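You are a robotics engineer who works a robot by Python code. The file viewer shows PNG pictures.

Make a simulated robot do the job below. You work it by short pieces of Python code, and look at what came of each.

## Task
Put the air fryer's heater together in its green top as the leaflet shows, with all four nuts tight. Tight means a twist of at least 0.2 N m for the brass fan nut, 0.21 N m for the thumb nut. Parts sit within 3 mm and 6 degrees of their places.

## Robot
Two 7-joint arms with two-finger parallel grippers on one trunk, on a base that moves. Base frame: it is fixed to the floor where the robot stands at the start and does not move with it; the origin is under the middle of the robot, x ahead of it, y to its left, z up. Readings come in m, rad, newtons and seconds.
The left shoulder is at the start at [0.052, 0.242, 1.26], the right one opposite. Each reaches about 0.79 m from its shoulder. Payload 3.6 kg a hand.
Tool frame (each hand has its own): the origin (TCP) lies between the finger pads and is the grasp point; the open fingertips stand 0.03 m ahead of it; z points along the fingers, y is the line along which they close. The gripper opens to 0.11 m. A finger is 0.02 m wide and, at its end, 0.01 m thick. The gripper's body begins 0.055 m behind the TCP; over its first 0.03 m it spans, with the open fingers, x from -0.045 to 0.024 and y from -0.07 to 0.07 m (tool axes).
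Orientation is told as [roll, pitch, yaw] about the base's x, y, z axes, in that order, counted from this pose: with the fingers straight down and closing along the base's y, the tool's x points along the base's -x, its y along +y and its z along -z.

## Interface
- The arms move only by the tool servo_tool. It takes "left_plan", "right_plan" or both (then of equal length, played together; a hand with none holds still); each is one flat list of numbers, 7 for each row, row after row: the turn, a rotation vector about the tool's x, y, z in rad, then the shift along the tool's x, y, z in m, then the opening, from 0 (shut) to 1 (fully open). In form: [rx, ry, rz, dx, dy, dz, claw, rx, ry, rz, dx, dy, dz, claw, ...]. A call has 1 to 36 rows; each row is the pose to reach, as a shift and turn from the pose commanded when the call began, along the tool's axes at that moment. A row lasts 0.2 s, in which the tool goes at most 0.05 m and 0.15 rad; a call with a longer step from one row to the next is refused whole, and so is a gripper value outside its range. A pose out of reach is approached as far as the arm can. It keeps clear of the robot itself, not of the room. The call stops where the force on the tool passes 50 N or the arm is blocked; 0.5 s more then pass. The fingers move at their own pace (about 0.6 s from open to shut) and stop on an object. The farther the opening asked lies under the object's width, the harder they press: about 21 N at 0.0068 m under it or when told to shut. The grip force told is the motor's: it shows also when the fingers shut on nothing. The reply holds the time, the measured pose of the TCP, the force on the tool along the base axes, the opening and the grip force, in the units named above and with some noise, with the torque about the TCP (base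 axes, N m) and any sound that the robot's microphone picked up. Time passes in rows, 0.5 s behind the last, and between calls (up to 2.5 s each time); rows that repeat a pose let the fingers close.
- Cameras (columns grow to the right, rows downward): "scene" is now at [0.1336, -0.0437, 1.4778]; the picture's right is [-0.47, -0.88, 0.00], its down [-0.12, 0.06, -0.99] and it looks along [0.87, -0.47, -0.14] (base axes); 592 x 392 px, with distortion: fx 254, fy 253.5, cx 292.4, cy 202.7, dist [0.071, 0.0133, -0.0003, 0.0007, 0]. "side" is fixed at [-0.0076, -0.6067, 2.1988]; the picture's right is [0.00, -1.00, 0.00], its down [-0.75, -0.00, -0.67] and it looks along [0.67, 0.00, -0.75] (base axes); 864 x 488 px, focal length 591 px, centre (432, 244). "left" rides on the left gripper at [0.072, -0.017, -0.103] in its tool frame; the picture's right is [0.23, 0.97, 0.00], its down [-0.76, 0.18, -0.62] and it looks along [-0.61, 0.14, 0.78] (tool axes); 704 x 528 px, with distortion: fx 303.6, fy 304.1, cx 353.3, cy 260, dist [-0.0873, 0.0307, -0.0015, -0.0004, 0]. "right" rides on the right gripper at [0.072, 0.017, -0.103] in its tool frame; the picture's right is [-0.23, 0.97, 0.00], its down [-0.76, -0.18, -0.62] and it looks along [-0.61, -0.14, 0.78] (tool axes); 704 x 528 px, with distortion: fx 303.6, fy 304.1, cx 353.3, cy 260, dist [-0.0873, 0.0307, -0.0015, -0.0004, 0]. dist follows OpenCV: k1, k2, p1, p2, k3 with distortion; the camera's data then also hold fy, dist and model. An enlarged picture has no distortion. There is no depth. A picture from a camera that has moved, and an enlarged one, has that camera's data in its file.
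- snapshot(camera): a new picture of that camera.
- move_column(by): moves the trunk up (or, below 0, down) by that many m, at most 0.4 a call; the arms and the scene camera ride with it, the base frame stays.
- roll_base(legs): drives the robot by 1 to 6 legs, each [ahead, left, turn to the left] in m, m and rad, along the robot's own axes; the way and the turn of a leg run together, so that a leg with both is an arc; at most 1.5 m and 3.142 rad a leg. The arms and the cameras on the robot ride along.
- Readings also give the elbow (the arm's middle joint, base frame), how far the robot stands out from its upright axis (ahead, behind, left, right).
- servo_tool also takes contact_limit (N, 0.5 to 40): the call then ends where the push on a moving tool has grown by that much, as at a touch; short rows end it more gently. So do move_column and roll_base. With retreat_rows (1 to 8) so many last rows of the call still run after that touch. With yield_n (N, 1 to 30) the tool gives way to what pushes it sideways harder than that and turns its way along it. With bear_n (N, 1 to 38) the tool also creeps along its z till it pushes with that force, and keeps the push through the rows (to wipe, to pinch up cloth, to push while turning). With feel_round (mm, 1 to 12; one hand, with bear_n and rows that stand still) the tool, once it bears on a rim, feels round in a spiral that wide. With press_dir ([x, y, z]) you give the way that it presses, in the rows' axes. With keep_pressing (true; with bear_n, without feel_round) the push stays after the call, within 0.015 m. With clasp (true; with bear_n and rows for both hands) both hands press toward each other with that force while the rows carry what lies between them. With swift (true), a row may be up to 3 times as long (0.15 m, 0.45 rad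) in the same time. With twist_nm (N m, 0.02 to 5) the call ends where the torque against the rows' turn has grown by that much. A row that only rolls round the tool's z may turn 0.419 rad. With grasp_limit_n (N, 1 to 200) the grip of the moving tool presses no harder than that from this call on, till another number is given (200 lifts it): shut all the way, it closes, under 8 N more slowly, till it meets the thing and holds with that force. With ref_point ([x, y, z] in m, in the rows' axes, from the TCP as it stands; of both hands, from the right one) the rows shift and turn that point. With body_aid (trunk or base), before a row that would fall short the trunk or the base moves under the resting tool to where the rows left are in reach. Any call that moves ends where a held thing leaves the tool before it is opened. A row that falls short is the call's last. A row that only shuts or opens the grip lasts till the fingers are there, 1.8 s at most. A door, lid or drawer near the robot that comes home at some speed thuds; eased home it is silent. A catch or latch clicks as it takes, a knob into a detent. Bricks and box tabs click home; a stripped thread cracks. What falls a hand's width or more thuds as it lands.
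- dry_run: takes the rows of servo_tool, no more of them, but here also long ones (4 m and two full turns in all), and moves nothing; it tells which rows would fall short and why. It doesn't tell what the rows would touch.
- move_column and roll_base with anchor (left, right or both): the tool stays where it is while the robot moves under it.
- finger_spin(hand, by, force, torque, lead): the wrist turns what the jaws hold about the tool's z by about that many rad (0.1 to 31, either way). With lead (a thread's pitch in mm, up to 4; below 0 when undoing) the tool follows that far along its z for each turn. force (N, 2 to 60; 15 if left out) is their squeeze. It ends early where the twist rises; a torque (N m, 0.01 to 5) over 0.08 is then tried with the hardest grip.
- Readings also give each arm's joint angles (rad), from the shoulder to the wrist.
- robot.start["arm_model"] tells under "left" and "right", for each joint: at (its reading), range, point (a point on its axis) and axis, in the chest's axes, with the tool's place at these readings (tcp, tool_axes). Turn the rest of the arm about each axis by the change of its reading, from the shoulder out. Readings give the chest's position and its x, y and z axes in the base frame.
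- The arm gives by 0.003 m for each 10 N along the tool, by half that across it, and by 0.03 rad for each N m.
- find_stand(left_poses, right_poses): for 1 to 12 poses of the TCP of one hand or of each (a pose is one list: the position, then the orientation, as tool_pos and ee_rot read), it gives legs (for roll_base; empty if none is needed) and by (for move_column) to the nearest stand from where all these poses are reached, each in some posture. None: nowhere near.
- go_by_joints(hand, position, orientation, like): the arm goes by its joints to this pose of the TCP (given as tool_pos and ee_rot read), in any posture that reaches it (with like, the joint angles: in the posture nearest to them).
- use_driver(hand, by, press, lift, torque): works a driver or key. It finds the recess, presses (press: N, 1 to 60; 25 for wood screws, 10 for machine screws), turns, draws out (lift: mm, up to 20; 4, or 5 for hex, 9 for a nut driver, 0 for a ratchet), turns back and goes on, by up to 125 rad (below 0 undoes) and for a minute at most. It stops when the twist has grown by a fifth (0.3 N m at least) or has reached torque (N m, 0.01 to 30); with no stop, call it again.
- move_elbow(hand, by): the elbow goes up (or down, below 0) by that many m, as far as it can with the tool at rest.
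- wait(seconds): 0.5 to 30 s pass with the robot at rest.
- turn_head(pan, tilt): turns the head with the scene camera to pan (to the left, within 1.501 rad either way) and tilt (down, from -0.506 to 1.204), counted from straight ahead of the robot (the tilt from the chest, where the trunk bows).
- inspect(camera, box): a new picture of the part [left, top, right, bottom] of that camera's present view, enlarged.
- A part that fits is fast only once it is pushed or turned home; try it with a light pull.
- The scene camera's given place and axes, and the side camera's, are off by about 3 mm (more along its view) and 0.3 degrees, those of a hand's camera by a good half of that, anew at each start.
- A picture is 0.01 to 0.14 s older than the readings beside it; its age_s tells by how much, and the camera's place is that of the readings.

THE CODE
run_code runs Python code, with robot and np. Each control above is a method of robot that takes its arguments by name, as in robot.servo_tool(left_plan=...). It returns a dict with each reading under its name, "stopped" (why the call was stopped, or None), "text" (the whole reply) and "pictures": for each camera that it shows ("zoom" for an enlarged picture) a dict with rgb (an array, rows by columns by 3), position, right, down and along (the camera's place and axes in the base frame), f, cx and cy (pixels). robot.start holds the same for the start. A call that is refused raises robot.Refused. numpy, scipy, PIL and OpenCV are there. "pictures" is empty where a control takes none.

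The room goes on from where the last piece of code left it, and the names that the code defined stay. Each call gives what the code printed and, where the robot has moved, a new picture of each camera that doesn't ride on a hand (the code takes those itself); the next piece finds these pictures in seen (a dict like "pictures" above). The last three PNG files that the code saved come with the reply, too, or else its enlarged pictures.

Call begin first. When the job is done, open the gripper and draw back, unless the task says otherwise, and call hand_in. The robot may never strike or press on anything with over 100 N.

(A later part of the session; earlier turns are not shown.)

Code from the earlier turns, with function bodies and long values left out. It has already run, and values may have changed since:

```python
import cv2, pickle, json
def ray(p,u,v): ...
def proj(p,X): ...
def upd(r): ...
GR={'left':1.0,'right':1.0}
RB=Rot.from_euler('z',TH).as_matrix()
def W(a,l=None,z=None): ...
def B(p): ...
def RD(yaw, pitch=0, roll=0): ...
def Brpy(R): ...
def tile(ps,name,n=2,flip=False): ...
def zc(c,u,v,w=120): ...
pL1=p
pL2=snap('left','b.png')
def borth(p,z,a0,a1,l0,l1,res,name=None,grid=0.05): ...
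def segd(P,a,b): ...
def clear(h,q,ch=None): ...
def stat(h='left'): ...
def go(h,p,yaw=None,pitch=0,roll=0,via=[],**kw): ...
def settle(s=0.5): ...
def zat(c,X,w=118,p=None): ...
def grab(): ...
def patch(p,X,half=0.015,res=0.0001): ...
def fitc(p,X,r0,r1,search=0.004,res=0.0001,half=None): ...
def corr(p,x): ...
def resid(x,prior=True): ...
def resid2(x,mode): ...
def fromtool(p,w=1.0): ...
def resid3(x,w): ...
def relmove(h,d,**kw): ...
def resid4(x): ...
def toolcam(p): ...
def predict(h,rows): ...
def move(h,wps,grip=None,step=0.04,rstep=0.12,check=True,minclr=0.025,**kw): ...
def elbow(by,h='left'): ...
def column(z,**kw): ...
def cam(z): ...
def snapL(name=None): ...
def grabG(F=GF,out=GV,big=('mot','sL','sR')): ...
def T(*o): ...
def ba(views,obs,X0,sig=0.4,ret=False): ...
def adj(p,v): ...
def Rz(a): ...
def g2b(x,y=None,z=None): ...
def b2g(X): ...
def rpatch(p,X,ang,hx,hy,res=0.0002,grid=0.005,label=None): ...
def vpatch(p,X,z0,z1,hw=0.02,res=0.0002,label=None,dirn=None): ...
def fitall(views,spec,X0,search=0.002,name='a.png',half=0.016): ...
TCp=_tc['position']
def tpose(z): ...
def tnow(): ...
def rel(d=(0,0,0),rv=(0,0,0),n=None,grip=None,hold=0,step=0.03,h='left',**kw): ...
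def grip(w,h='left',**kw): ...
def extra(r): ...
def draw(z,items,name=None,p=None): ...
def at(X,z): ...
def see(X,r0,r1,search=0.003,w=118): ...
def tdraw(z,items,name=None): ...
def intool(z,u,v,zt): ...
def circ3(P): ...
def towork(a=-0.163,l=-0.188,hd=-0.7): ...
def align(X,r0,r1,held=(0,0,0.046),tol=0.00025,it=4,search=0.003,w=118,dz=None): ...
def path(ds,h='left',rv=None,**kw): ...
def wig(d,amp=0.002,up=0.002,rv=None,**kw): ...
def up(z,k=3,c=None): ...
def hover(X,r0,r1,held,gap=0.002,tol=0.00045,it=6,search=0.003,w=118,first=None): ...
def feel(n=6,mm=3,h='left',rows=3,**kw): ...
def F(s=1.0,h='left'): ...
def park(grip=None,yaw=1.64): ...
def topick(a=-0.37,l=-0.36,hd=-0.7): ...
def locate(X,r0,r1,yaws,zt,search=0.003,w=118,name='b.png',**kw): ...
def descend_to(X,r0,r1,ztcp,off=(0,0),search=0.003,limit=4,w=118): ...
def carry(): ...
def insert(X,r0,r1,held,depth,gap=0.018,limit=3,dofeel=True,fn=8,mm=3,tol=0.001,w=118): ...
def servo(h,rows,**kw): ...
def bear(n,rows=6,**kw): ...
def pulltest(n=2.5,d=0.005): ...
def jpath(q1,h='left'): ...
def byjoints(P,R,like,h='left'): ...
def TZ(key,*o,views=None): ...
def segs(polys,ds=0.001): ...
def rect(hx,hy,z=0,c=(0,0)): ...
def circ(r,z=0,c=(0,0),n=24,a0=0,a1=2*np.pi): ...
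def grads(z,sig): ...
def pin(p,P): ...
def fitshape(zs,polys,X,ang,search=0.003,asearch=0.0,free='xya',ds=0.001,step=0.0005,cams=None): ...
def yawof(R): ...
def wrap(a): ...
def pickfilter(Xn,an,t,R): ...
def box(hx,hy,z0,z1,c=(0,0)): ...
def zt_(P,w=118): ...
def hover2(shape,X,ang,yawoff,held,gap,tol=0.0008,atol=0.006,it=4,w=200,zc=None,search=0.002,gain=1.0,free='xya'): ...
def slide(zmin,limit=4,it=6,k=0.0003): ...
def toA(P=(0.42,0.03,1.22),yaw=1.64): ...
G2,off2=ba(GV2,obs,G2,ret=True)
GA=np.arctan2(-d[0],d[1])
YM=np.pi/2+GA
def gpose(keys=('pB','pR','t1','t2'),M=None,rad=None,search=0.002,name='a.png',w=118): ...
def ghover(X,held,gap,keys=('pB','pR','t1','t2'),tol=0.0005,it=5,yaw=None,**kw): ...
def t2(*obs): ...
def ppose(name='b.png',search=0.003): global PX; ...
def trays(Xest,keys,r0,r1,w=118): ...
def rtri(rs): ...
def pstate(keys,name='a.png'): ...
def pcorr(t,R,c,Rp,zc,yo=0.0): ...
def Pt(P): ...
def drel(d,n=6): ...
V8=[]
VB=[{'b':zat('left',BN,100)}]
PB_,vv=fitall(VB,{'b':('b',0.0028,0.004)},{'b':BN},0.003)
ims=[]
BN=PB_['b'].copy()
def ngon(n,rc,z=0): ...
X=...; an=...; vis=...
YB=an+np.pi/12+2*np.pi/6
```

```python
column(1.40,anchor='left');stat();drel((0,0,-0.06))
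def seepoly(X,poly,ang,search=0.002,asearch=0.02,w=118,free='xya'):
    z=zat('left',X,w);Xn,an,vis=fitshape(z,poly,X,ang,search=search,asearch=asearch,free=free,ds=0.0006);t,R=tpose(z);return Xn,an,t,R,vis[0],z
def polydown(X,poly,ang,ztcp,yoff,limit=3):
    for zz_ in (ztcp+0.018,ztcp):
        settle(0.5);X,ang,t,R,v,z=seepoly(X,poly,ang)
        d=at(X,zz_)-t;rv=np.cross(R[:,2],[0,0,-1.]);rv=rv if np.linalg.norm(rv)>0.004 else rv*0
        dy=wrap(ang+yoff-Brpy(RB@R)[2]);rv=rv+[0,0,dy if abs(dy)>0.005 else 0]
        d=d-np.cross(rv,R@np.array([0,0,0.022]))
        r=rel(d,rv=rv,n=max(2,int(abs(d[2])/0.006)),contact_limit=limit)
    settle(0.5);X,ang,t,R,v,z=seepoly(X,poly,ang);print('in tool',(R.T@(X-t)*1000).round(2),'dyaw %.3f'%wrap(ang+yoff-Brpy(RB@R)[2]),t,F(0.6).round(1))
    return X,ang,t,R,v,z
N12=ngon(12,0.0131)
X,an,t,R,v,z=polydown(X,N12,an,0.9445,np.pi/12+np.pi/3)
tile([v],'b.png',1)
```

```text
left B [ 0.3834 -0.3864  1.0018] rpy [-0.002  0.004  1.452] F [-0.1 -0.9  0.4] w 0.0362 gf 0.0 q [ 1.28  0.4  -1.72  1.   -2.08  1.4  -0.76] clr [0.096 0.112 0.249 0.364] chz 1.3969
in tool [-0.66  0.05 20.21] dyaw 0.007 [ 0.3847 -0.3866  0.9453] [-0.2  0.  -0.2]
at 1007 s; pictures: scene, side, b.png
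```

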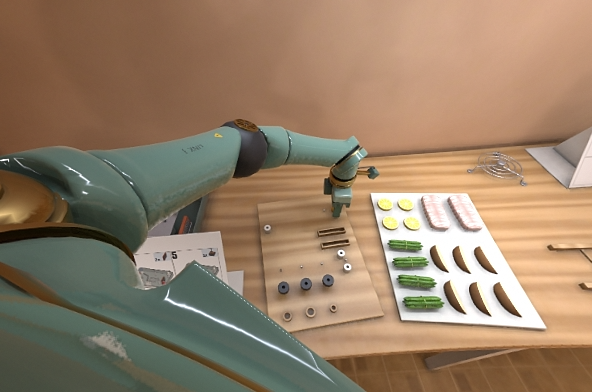

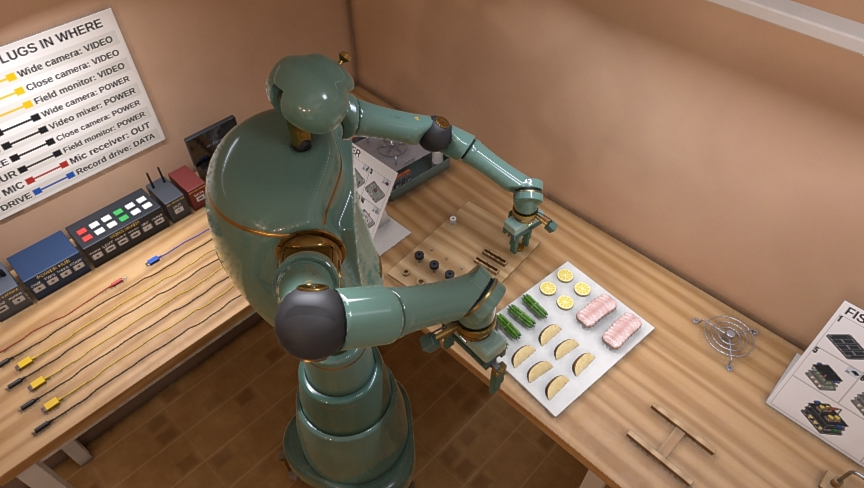

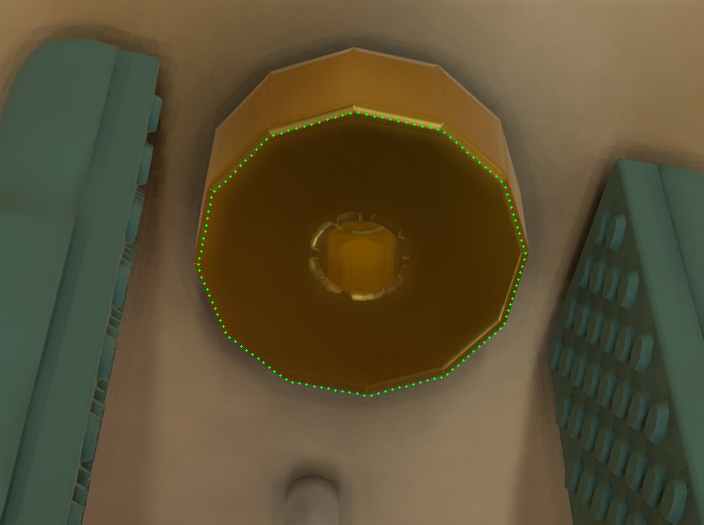

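```python
d=X-t
path([(d[0],d[1],0.003),(d[0],d[1],-0.0005)]);settle(0.5)
X,an,t,R,v,z=seepoly(X,N12,an);print((R.T@(X-t)*1000).round(2),t)
grip(0);settle(0.5);stat()
X,an,t,R,v,z=seepoly(X,N12,an);hn=R.T@(X-t);print((hn*1000).round(2),t)
r=rel((0,0,0.03),n=6,contact_limit=4);print(extra(r),F())
z=zt_(hn);t,R=tpose(z)
nut3=N12+[[(0.0134*np.cos(x),0.0134*np.sin(x),-0.0115) for x in np.arange(6,9.01)*np.pi/6]]
X,an,vis=fitshape(z,N12,t+R@hn,an,search=0.001,free='xyza',ds=0.0006);print((R.T@(X-t)*1000).round(2))
tile([v,vis[0]],'b.png',2)
```

```text
[-0.16 -0.39 19.68] [ 0.3833 -0.3861  0.9447]
left B [ 0.3821 -0.3861  0.9442] rpy [-0.001  0.004  1.434] F [ 0.9 -0.4  0.1] w 0.0256 gf 20.9 q [ 1.17  0.3  -1.7   0.76 -2.05  1.3  -0.85] clr [0.065 0.077 0.243 0.358] chz 1.3969
[-0.07  0.37 19.5 ] [ 0.3837 -0.3863  0.9445]
["left joints allow a turn about the tool's z of: [2.269, -4.014]"] [ 0.1581 -0.1947 -0.32  ]
[-0.28  0.26 19.75]
at 1012 s; pictures: scene, side, b.png
```

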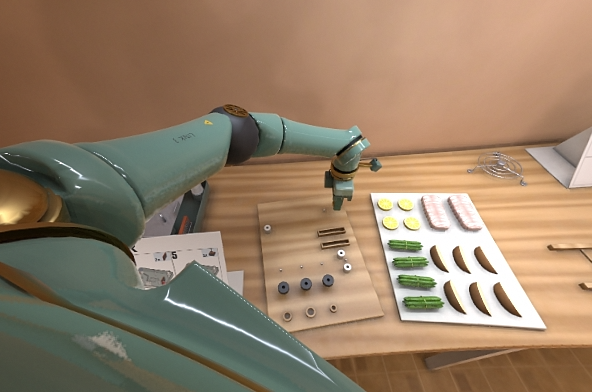

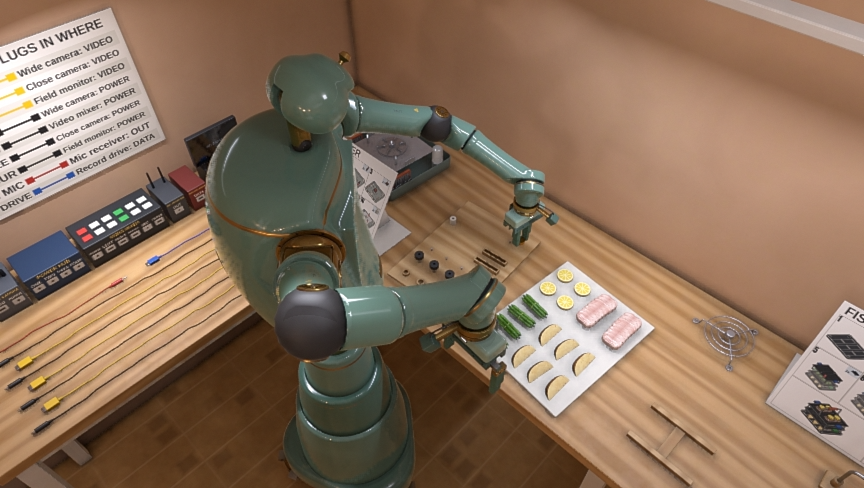

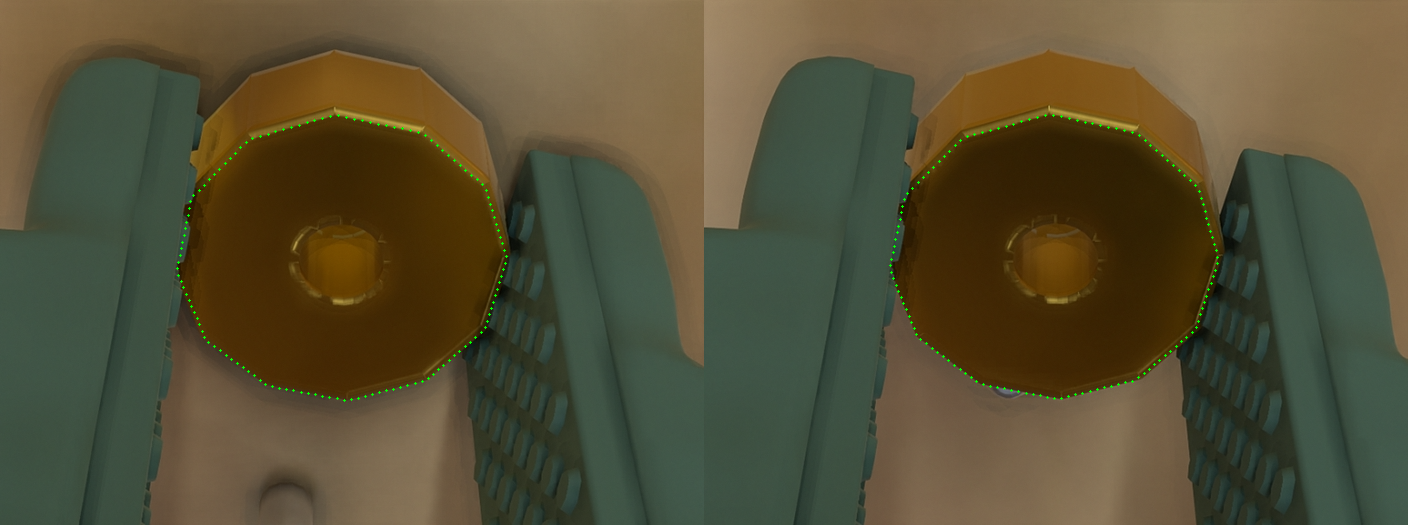

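```python
hn=np.array([-0.0002,0.0003,0.0196])
top=intool(z,1049-704,108,0.0200);print(top)
for h_ in (0.028,0.030,0.032): print(h_,intool(z,1049-704,51,h_))
rel((0,0,0.06));column(1.46);stat()
YN=3.0
go('left',(0.40,0.0,1.13),2.4,via=[(W(0.385,-0.30,1.13),None)])
go('left',at(G2['sh'],1.06),YN,via=[(W(0.404,0.13,1.12),RD(YN))]);settle();stat()
tile([snapL(),zat('left',G2['sh'],118)],'b.png',2)
```

```text
[ 0.0128 -0.0031  0.02  ]
0.028 [ 0.0136 -0.0034  0.028 ]
0.03 [ 0.0127 -0.0032  0.03  ]
0.032 [ 0.0118 -0.0029  0.032 ]
left B [ 0.3836 -0.3852  1.0962] rpy [0.002 0.002 1.435] F [ 0.   0.3 -0.4] w 0.0256 gf 21.0 q [ 1.38  0.42 -1.82  1.05 -1.97  1.4  -0.75] clr [0.179 0.187 0.258 0.364] chz 1.4587
left B [0.4067 0.1646 1.0619] rpy [-0.006  0.003  2.997] F [-0.1  0.2  0.7] w 0.0256 gf 21.6 q [ 1.27  1.7  -2.03  1.5  -1.71  0.95  0.06] clr [0.214 0.153 0.133 0.264] chz 1.4562
at 1020 s; pictures: scene, side, b.png
```

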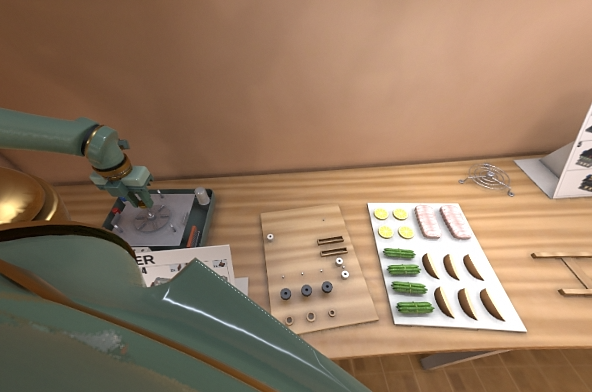

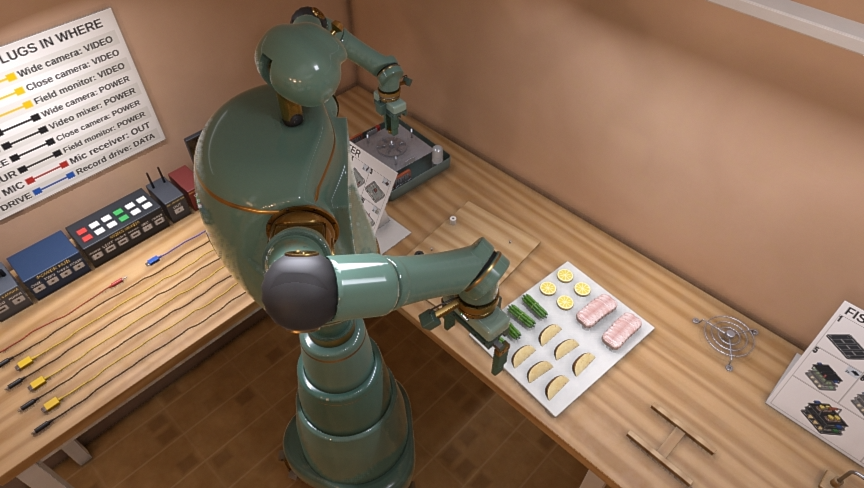

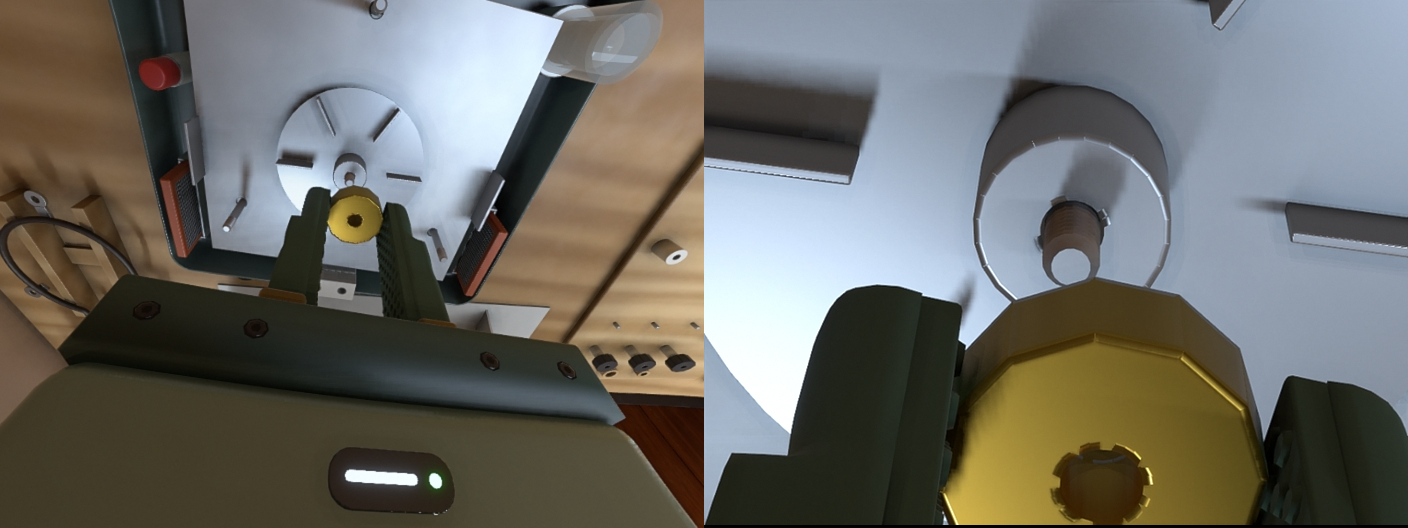

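```python
KS=('pL','pR','red')
t,R=gpose(KS);z=zat('left',G2['sh'],118);c,r,v=fitc(cam(z),G2['sh'],0.0017,0.0023,0.002);uv=proj(cam(z),W(c))[0];o,d=ray(toolcam(z),*uv);o=t+R@o;d=R@d
Xs=o+d*(G2['sh'][2]-o[2])/d[2];print(Xs,(Xs-G2['sh'])*1000)
hb=np.array([-0.0002,0.0003,0.0296])
t,R,d=ghover(Xs,hb,0.003,keys=KS,tol=0.0005);stat()
```

```text
gpose res [-0.3 -1.7  0.4  0.3 -0.1  0.7] dx [-0.73  0.33  0.22 -0.37  0.2   2.03]
[0.4042 0.1677 0.9962] [-0.1709 -0.0782  0.    ]
gpose res [-0.2 -1.8  0.4  0.3 -0.1  0.7] dx [-0.72  0.28  0.26 -0.36  0.19  2.03]
ghover [ -1.77   3.1  -36.07] tilt [0.0043 0.0054] yaw 3.0013
gpose res [ 0.  -1.8  0.3  0.4 -0.2  0.5] dx [-0.28  0.05 -0.15 -0.47  0.02  1.85]
ghover [-0.21 -1.66 -3.64] tilt [ 0.001  -0.0028] yaw 3.0016
gpose res [ 0.  -2.2  0.3  0.5 -0.2  0.5] dx [-0.49  0.77  0.31 -0.5   0.04  1.19]
ghover [ 0.28  0.09 -3.74] tilt [ 0.0005 -0.0018] yaw 3.0013
left B [0.4041 0.1669 1.029 ] rpy [0.001 0.    3.   ] F [ 0.6  0.4 -0.7] w 0.0256 gf 20.8 q [ 1.22  1.61 -2.11  1.42 -1.56  0.8   0.04] clr [0.205 0.141 0.124 0.263] chz 1.4555
at 1024 s; pictures: scene, side, a.png
```

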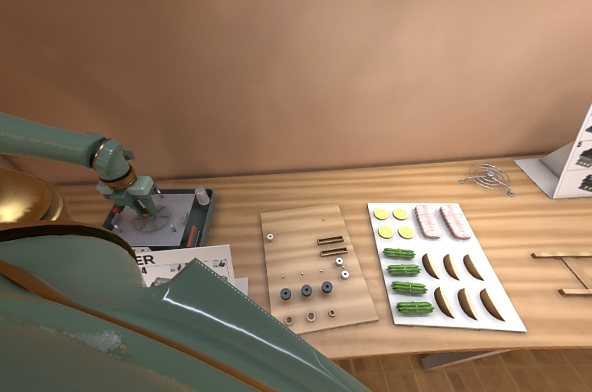

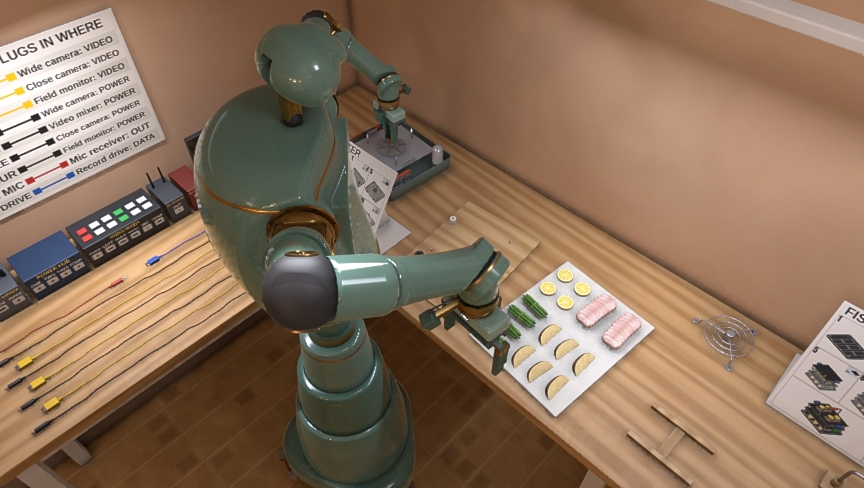

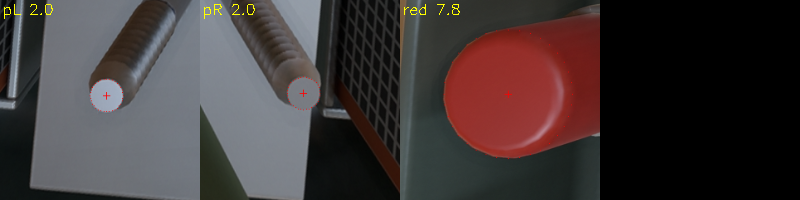

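```python
drel((0,0,-0.016))
r=rel((0.0002,0.0001,-0.013),n=16,contact_limit=3);print(extra(r));print(F(),tnow()[0])
t,R=gpose(KS);print('tip above nut bottom',(Xs-(t+R@hb))*1000)
r=bear(4,rows=4);print(extra(r));t,R=gpose(KS);print('tip above nut bottom',(Xs-(t+R@hb))*1000)
tile([zt_(hn),zat('side',Xs,100)],'b.png',2)
```

```text
STOPPED: stopped in row 8 (left hand): the force on the tool changed by as much as was asked; the commanded pose now li
["left joints allow a turn about the tool's z of: [2.967, -2.967]", "stopped in row 8 (left hand): the force on the tool changed by as much as was asked; the commanded pose now lies on the row's line, as far along as the tool got"]
[ 0.6517 -1.7694 -2.19  ] [0.4038 0.1678 1.0235]
gpose res [-0.2 -1.9  0.4  0.4 -0.1  0.5] dx [ 0.24  0.86  0.45 -0.68  0.16  1.38]
tip above nut bottom [ 0.3972 -0.5793  1.8614]
bear 4 [ 1.4021 -1.7445  3.32  ] [0.4037 0.1678 1.0245]
['left_mean force: [-0.19, -2.23, 3.32]', 'right_mean force: [-0.02, 0.1, -0.32]', "left joints allow a turn about the tool's z of: [2.967, -2.967]"]
gpose res [ 0.1 -1.8  0.2  0.4 -0.2  0.5] dx [ 0.52  0.83 -0.66 -0.46 -0.05  1.68]
tip above nut bottom [ 0.2207 -0.5405  1.9837]
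at 1029 s; pictures: scene, side, a.png, b.png
```

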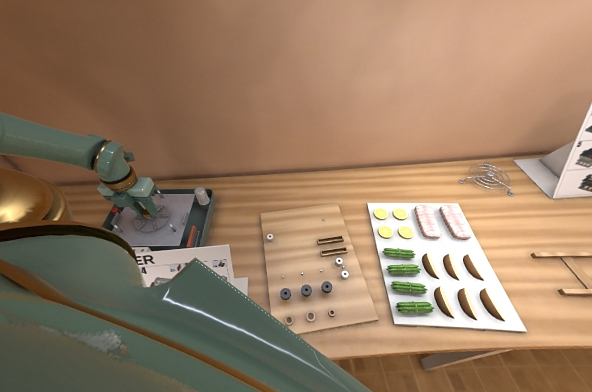

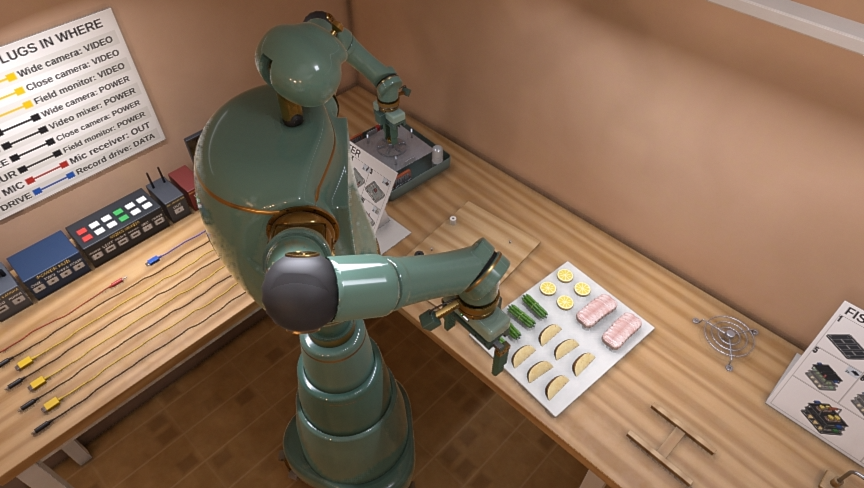

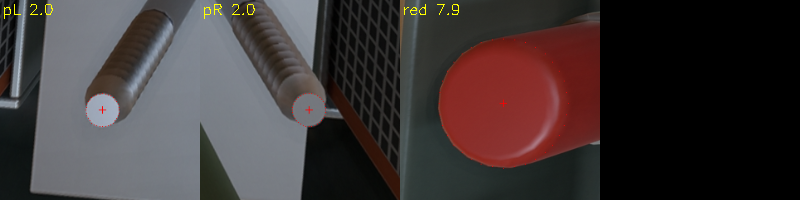

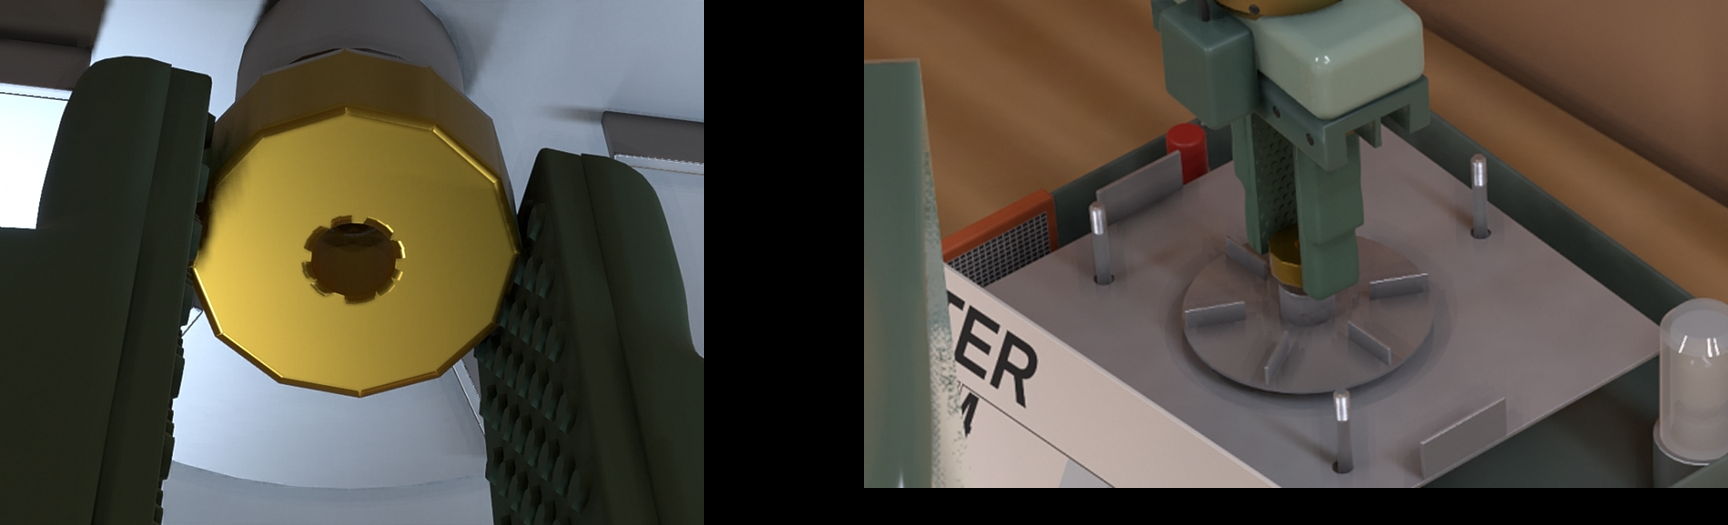

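```python
rel((0.0003,-0.0004,0.0006));f=F();print(f)
M0=np.array(settle(1)['left_moment'])
rows=[[0,0,0.15*i,0,0,0,GR['left']] for i in range(1,11)]
print(predict('left',rows))
r=servo('left',rows,bear_n=2,twist_nm=0.1);print(extra(r))
r=settle(1);print(np.array(r['left_mean force'])@RB,(np.array(r['left_moment'])-M0)@RB);stat()
t,R=gpose(('pB','pR','t1','t2'));print('tip above nut bottom',(Xs-(t+R@hb))*1000)
tile([zt_(hn),snapL()],'b.png',2)
```

```text
[-0.5107 -0.3629  0.98  ]
(array([0.2016, 0.1394, 0.1238, 0.1857]), array([ 1.2079,  1.5915, -2.116 ,  1.3879, -1.5202,  0.7893, -1.4784]))
["left joints allow a turn about the tool's z of: [1.396, -4.363]"]
[2.6885 1.8468 1.97  ] [0.1703 0.0243 0.12  ]
left B [0.4035 0.1673 1.0242] rpy [-0.002 -0.001  1.5  ] F [2.2 1.9 1.4] w 0.0256 gf 20.9 q [ 1.12  1.6  -2.03  1.4  -1.53  0.78 -1.46] clr [0.205 0.14  0.124 0.185] chz 1.457
gpose res [ 0.  -0.1 -0.  -0.  -0.2  0.3  0.2 -0.1] dx [-0.23  0.7  -0.09  0.07  0.15 -1.29]
tip above nut bottom [ 0.7437 -0.1522  1.9026]
at 1036 s; pictures: scene, side, a.png, b.png
```

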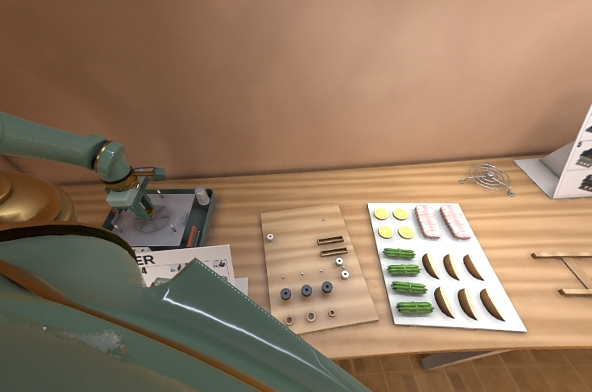

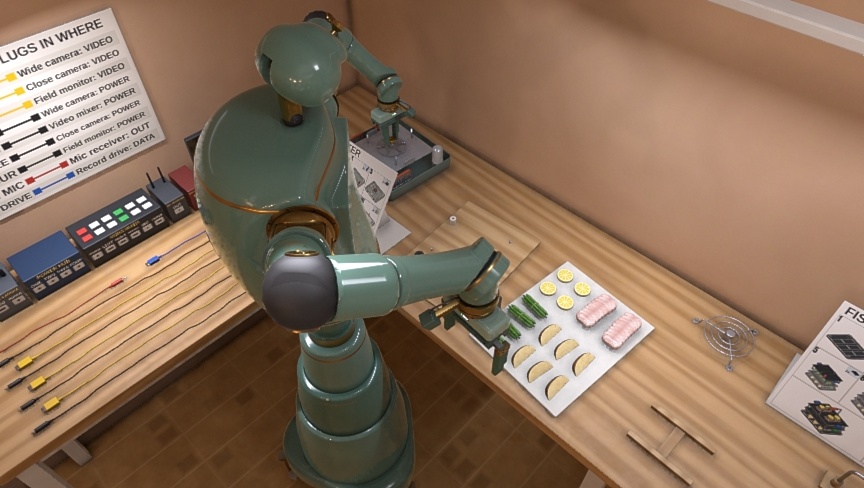

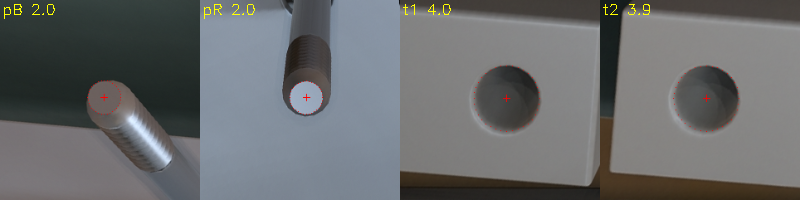

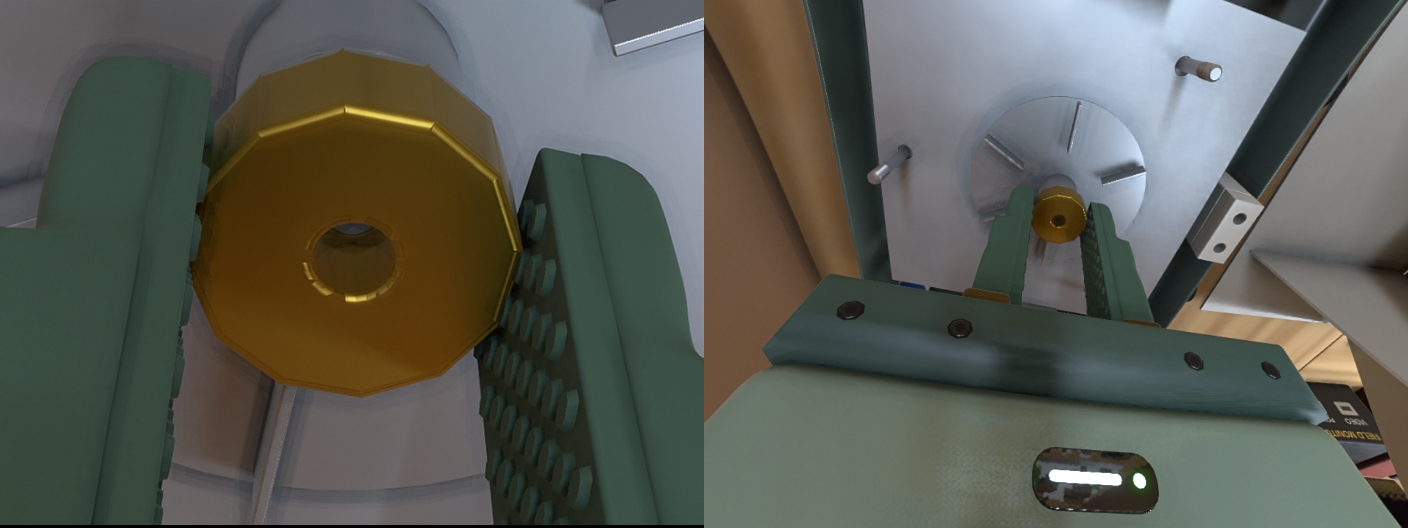

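```python
def moms(n=5):
    return np.mean([np.array(settle(0.5)['left_moment']) for i in range(n)],0)@RB
rel((0.0005,0.0003,0.0005));print(F(),moms())
r=rel((0,0,0.0012),n=3,contact_limit=2.5);print(extra(r),F())
t,R=gpose(('pB','pR','t1','t2'));print('tip above nut bottom',(Xs-(t+R@hb))*1000)
```

```text
[1.2462 0.3599 1.17  ] [-0.0168  0.0697 -0.014 ]
["left joints allow a turn about the tool's z of: [1.396, -4.363]"] [ 1.212   0.4102 -1.48  ]
gpose res [-0.  -0.1 -0.1 -0.1 -0.1  0.1  0.2  0.1] dx [-0.22 -0.3   1.03  0.14  0.31 -0.31]
tip above nut bottom [ 0.5607 -0.197   1.9779]
at 1042 s; pictures: scene, side, a.png
```

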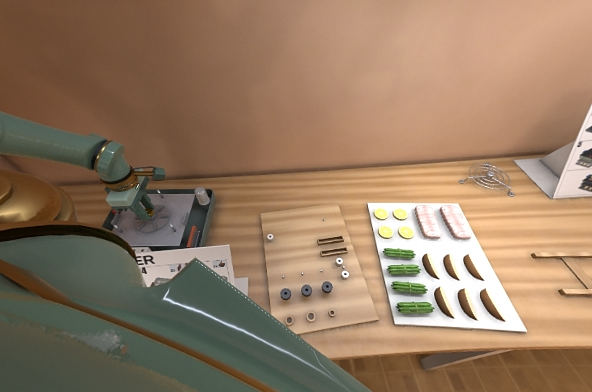

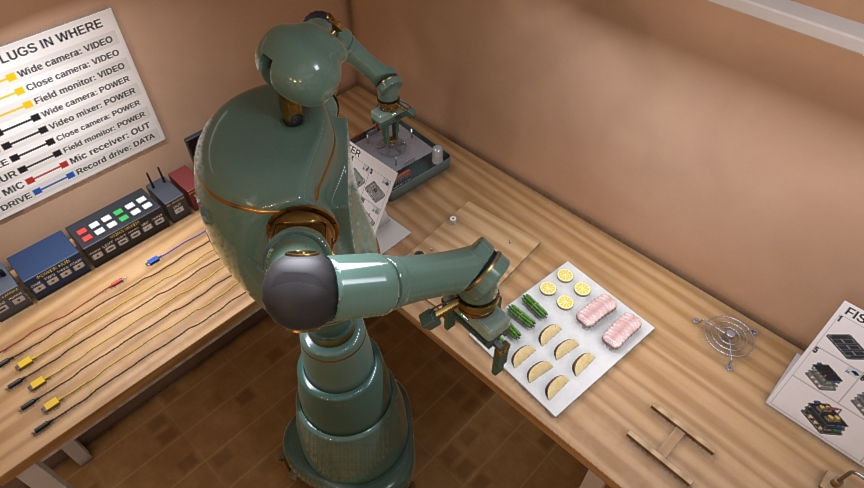

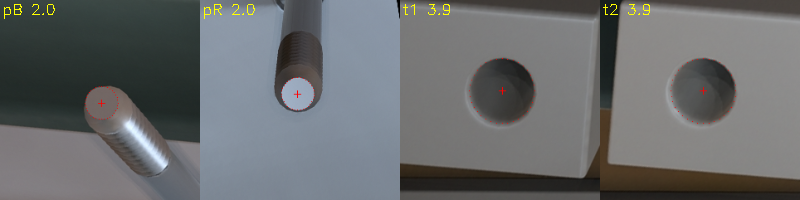

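```python
rel((0.0003,0,-0.0005));print(F())
r=upd(robot.finger_spin(hand='left',by=6.3,force=12,torque=0.08,lead=1.0));print(r['text']);stat()
tile([zt_(hn),snapL()],'b.png',2)
```

```text
[ 0.4757  1.5874 -1.26  ]
time_s: 1067.3
left_tool_pos: [1.5266, -0.4701, 1.023]
left_ee_rot: [0.007, 0.0, 0.716]
left_contact_force: [0.2, 0.2, -0.3]
left_mean force: [0.42, 0.12, 0.4]
left_moment: [0.02, 0.01, 0.03]
left_grip_width: 0.0406
left_grip_force: 0.1
left_joint angles: [0.574, 1.585, -1.494, 1.386, -1.508, 0.78, -1.496]
left_elbow: [1.4256, -0.3151, 1.4349]
right_tool_pos: [0.5442, -0.6752, 1.34]
right_ee_rot: [-0.003, -0.005, -0.853]
right_contact_force: [0.7, -0.5, 0.2]
right_mean force: [0.13, 0.13, -0.05]
right_moment: [-0.01, -0.02, 0.0]
right_grip_width: 0.1101
right_grip_force: 0.0
right_joint angles: [-0.061, 2.295, -0.026, 2.262, 2.452, -1.234, 0.3]
right_elbow: [0.4023, -0.4565, 1.6577]
trunk travel left (down, up): [-0.569, 0.194]
robot x, y, heading: [0.8653, -0.3356, -1.462]
stands out: [0.359, 0.315, 0.698, 0.554]
chest position: [0.8695, -0.3418, 1.457]
chest axes: [[0.1086, -0.994, -0.0116], [0.9941, 0.1086, 0.0], [0.0013, -0.0115, 0.9999]]
head pan, tilt: [0.602, 0.901]
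fingers rolled: 6.301
strokes: 3
left B [0.4054 0.167  1.023 ] rpy [0.007 0.    1.478] F [ 0.   0.3 -0.3] w 0.0406 gf 0.1 q [ 0.57  1.58 -1.49  1.39 -1.51  0.78 -1.5 ] clr [0.205 0.143 0.125 0.186] chz 1.457
at 1067 s; pictures: scene, side, b.png
```

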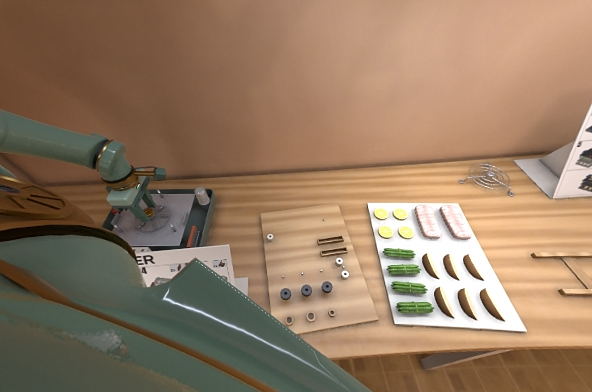

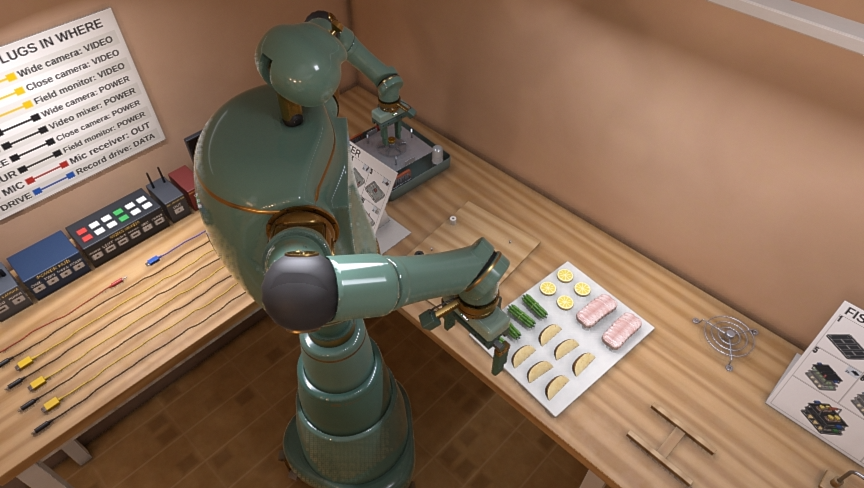

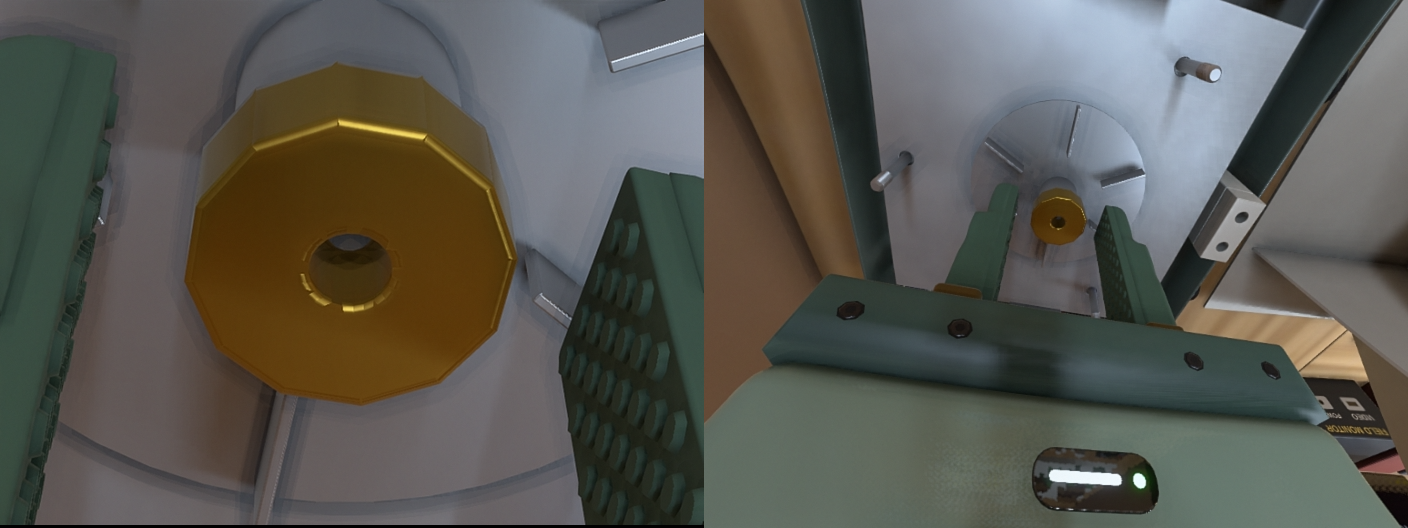

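```python
def nutz(Xax,zg,poly,ang,keys,rc=None,asearch=0.27):
    t,R=gpose(keys,name=None);z=zat('left',at(Xax,zg),118);t1,R1=tpose(z)
    Xg=t1+R1@R.T@(at(Xax,zg)-t)
    X,an,vis=fitshape(z,poly,Xg,ang,search=0.001,asearch=asearch,free='xyza',ds=0.0008)
    P=R1.T@(X-t1);Xm=t+R@P;o=t+R@TCp;d=Xm-o;s=((Xax[:2]-o[:2])@d[:2])/(d[:2]@d[:2]);Xa=o+s*d
    print('nut top z by size %.4f, by axis %.4f'%(Xm[2],Xa[2]),'in tool',(P*1000).round(2),'ang %.3f'%an,'tcp',t,'tilt',R[:2,2].round(4))
    return Xm,Xa,an,t,R,vis[0],P
K4=('pB','pR','t1','t2')
o=nutz(Xs,1.003,N12,0.2,K4)
r=upd(robot.finger_spin(hand='left',by=18.85,force=12,torque=0.08,lead=1.0));print(r['text'].split('head pan')[1]);stat()
o2=nutz(Xs,1.000,N12,0.2,K4)
tile([o[5],o2[5]],'b.png',2)
```

```text
gpose res [-0.1  0.   0.1  0.  -0.1 -0.   0.1 -0.1] dx [-0.73  0.38  0.36 -0.07 -0.15  0.12]
nut top z by size 1.0035, by axis 1.0034 in tool [-1.31  0.21 20.15] ang 0.213 tcp [0.4052 0.1664 1.0236] tilt [-0.0057  0.0003]
, tilt: [0.602, 0.901]
fingers rolled: 15.882
strokes: 7
stopped: the twist at the wrist rose to the torque asked for
left B [0.4058 0.1673 1.0203] rpy [ 0.014 -0.009  1.812] F [-0.1  0.  -0.1] w 0.041 gf 0.1 q [ 0.04  1.57 -0.96  1.36 -1.52  0.8  -1.17] clr [0.202 0.142 0.126 0.211] chz 1.457
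gpose res [ 0.   0.2  0.2 -0.3 -0.5 -0.   0.1  0.2] dx [ 0.01  0.02  0.12  0.13 -0.2   0.82]
nut top z by size 1.0010, by axis 1.0002 in tool [-0.19  0.7  19.23] ang -0.004 tcp [0.4062 0.1675 1.0202] tilt [-0.015   0.0064]
at 1130 s; pictures: scene, side, b.png
```

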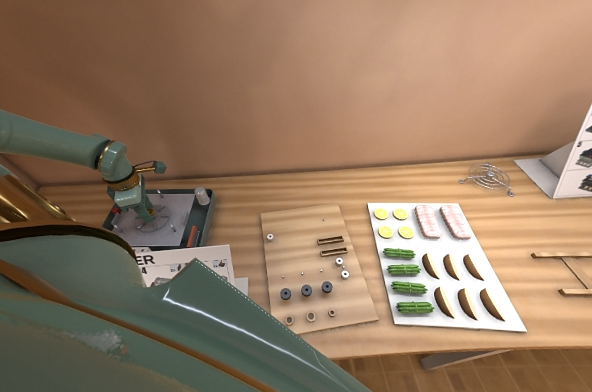

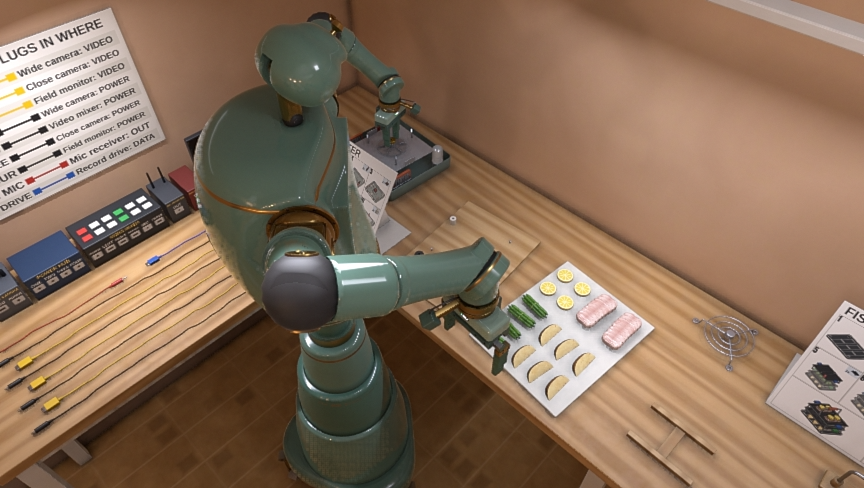

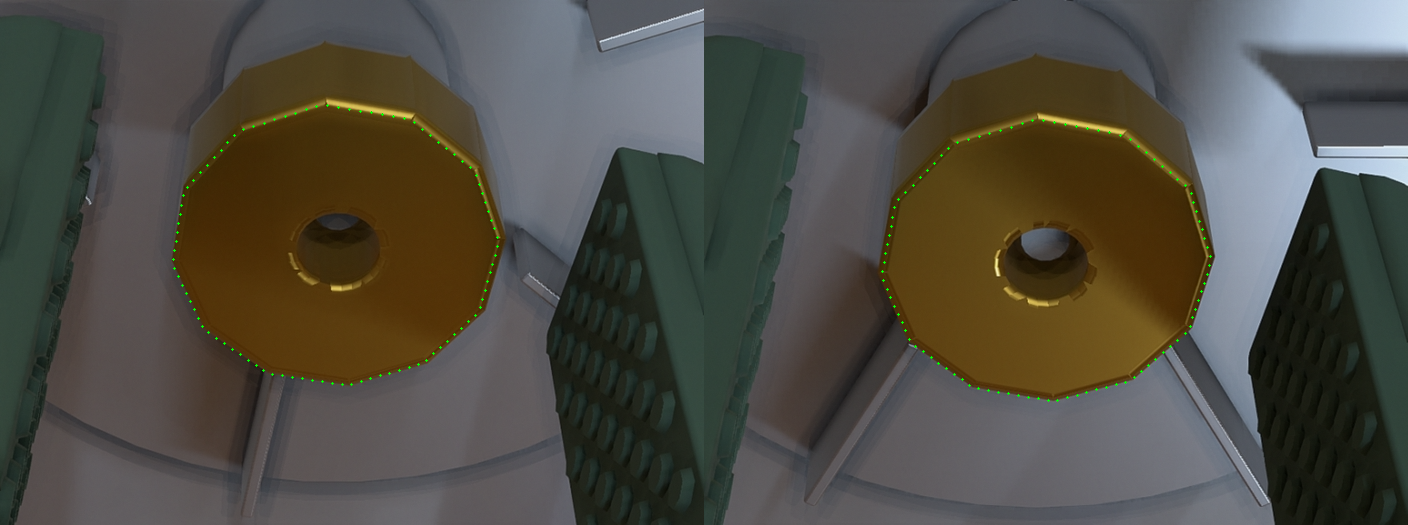

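```python
rel((0,0,0.04),n=3);go('left',at(Xs,1.10),YM,grip=0.7);settle()
zs_=zat('side',at(Xs,0.99),60);zc_=zat('scene',at(Xs,0.99),50)
z=zat('left',at(Xs,0.98),200)
tile([zs_,zc_],'a.png',2)
tile([rpatch(cam(z),at(Xs,0.980),GA,0.055,0.055,res=0.0002,grid=0.01),rpatch(cam(V8[0]['full']),at(Xs,0.980),GA,0.055,0.055,res=0.0002,grid=0.01)],'b.png',2);stat()
```

```text
STOPPED: stopped in row 3 (left hand): the held thing left the tool; the commanded pose is now the measured one
left B [0.404  0.166  1.0996] rpy [ 0.    -0.002  1.485] F [ 0.2 -0.5  0.2] w 0.0772 gf 0.1 q [ 0.07  1.82 -1.01  1.57 -1.36  0.77 -1.5 ] clr [0.255 0.189 0.14  0.186] chz 1.457
at 1132 s; pictures: scene, side, a.png, b.png
```

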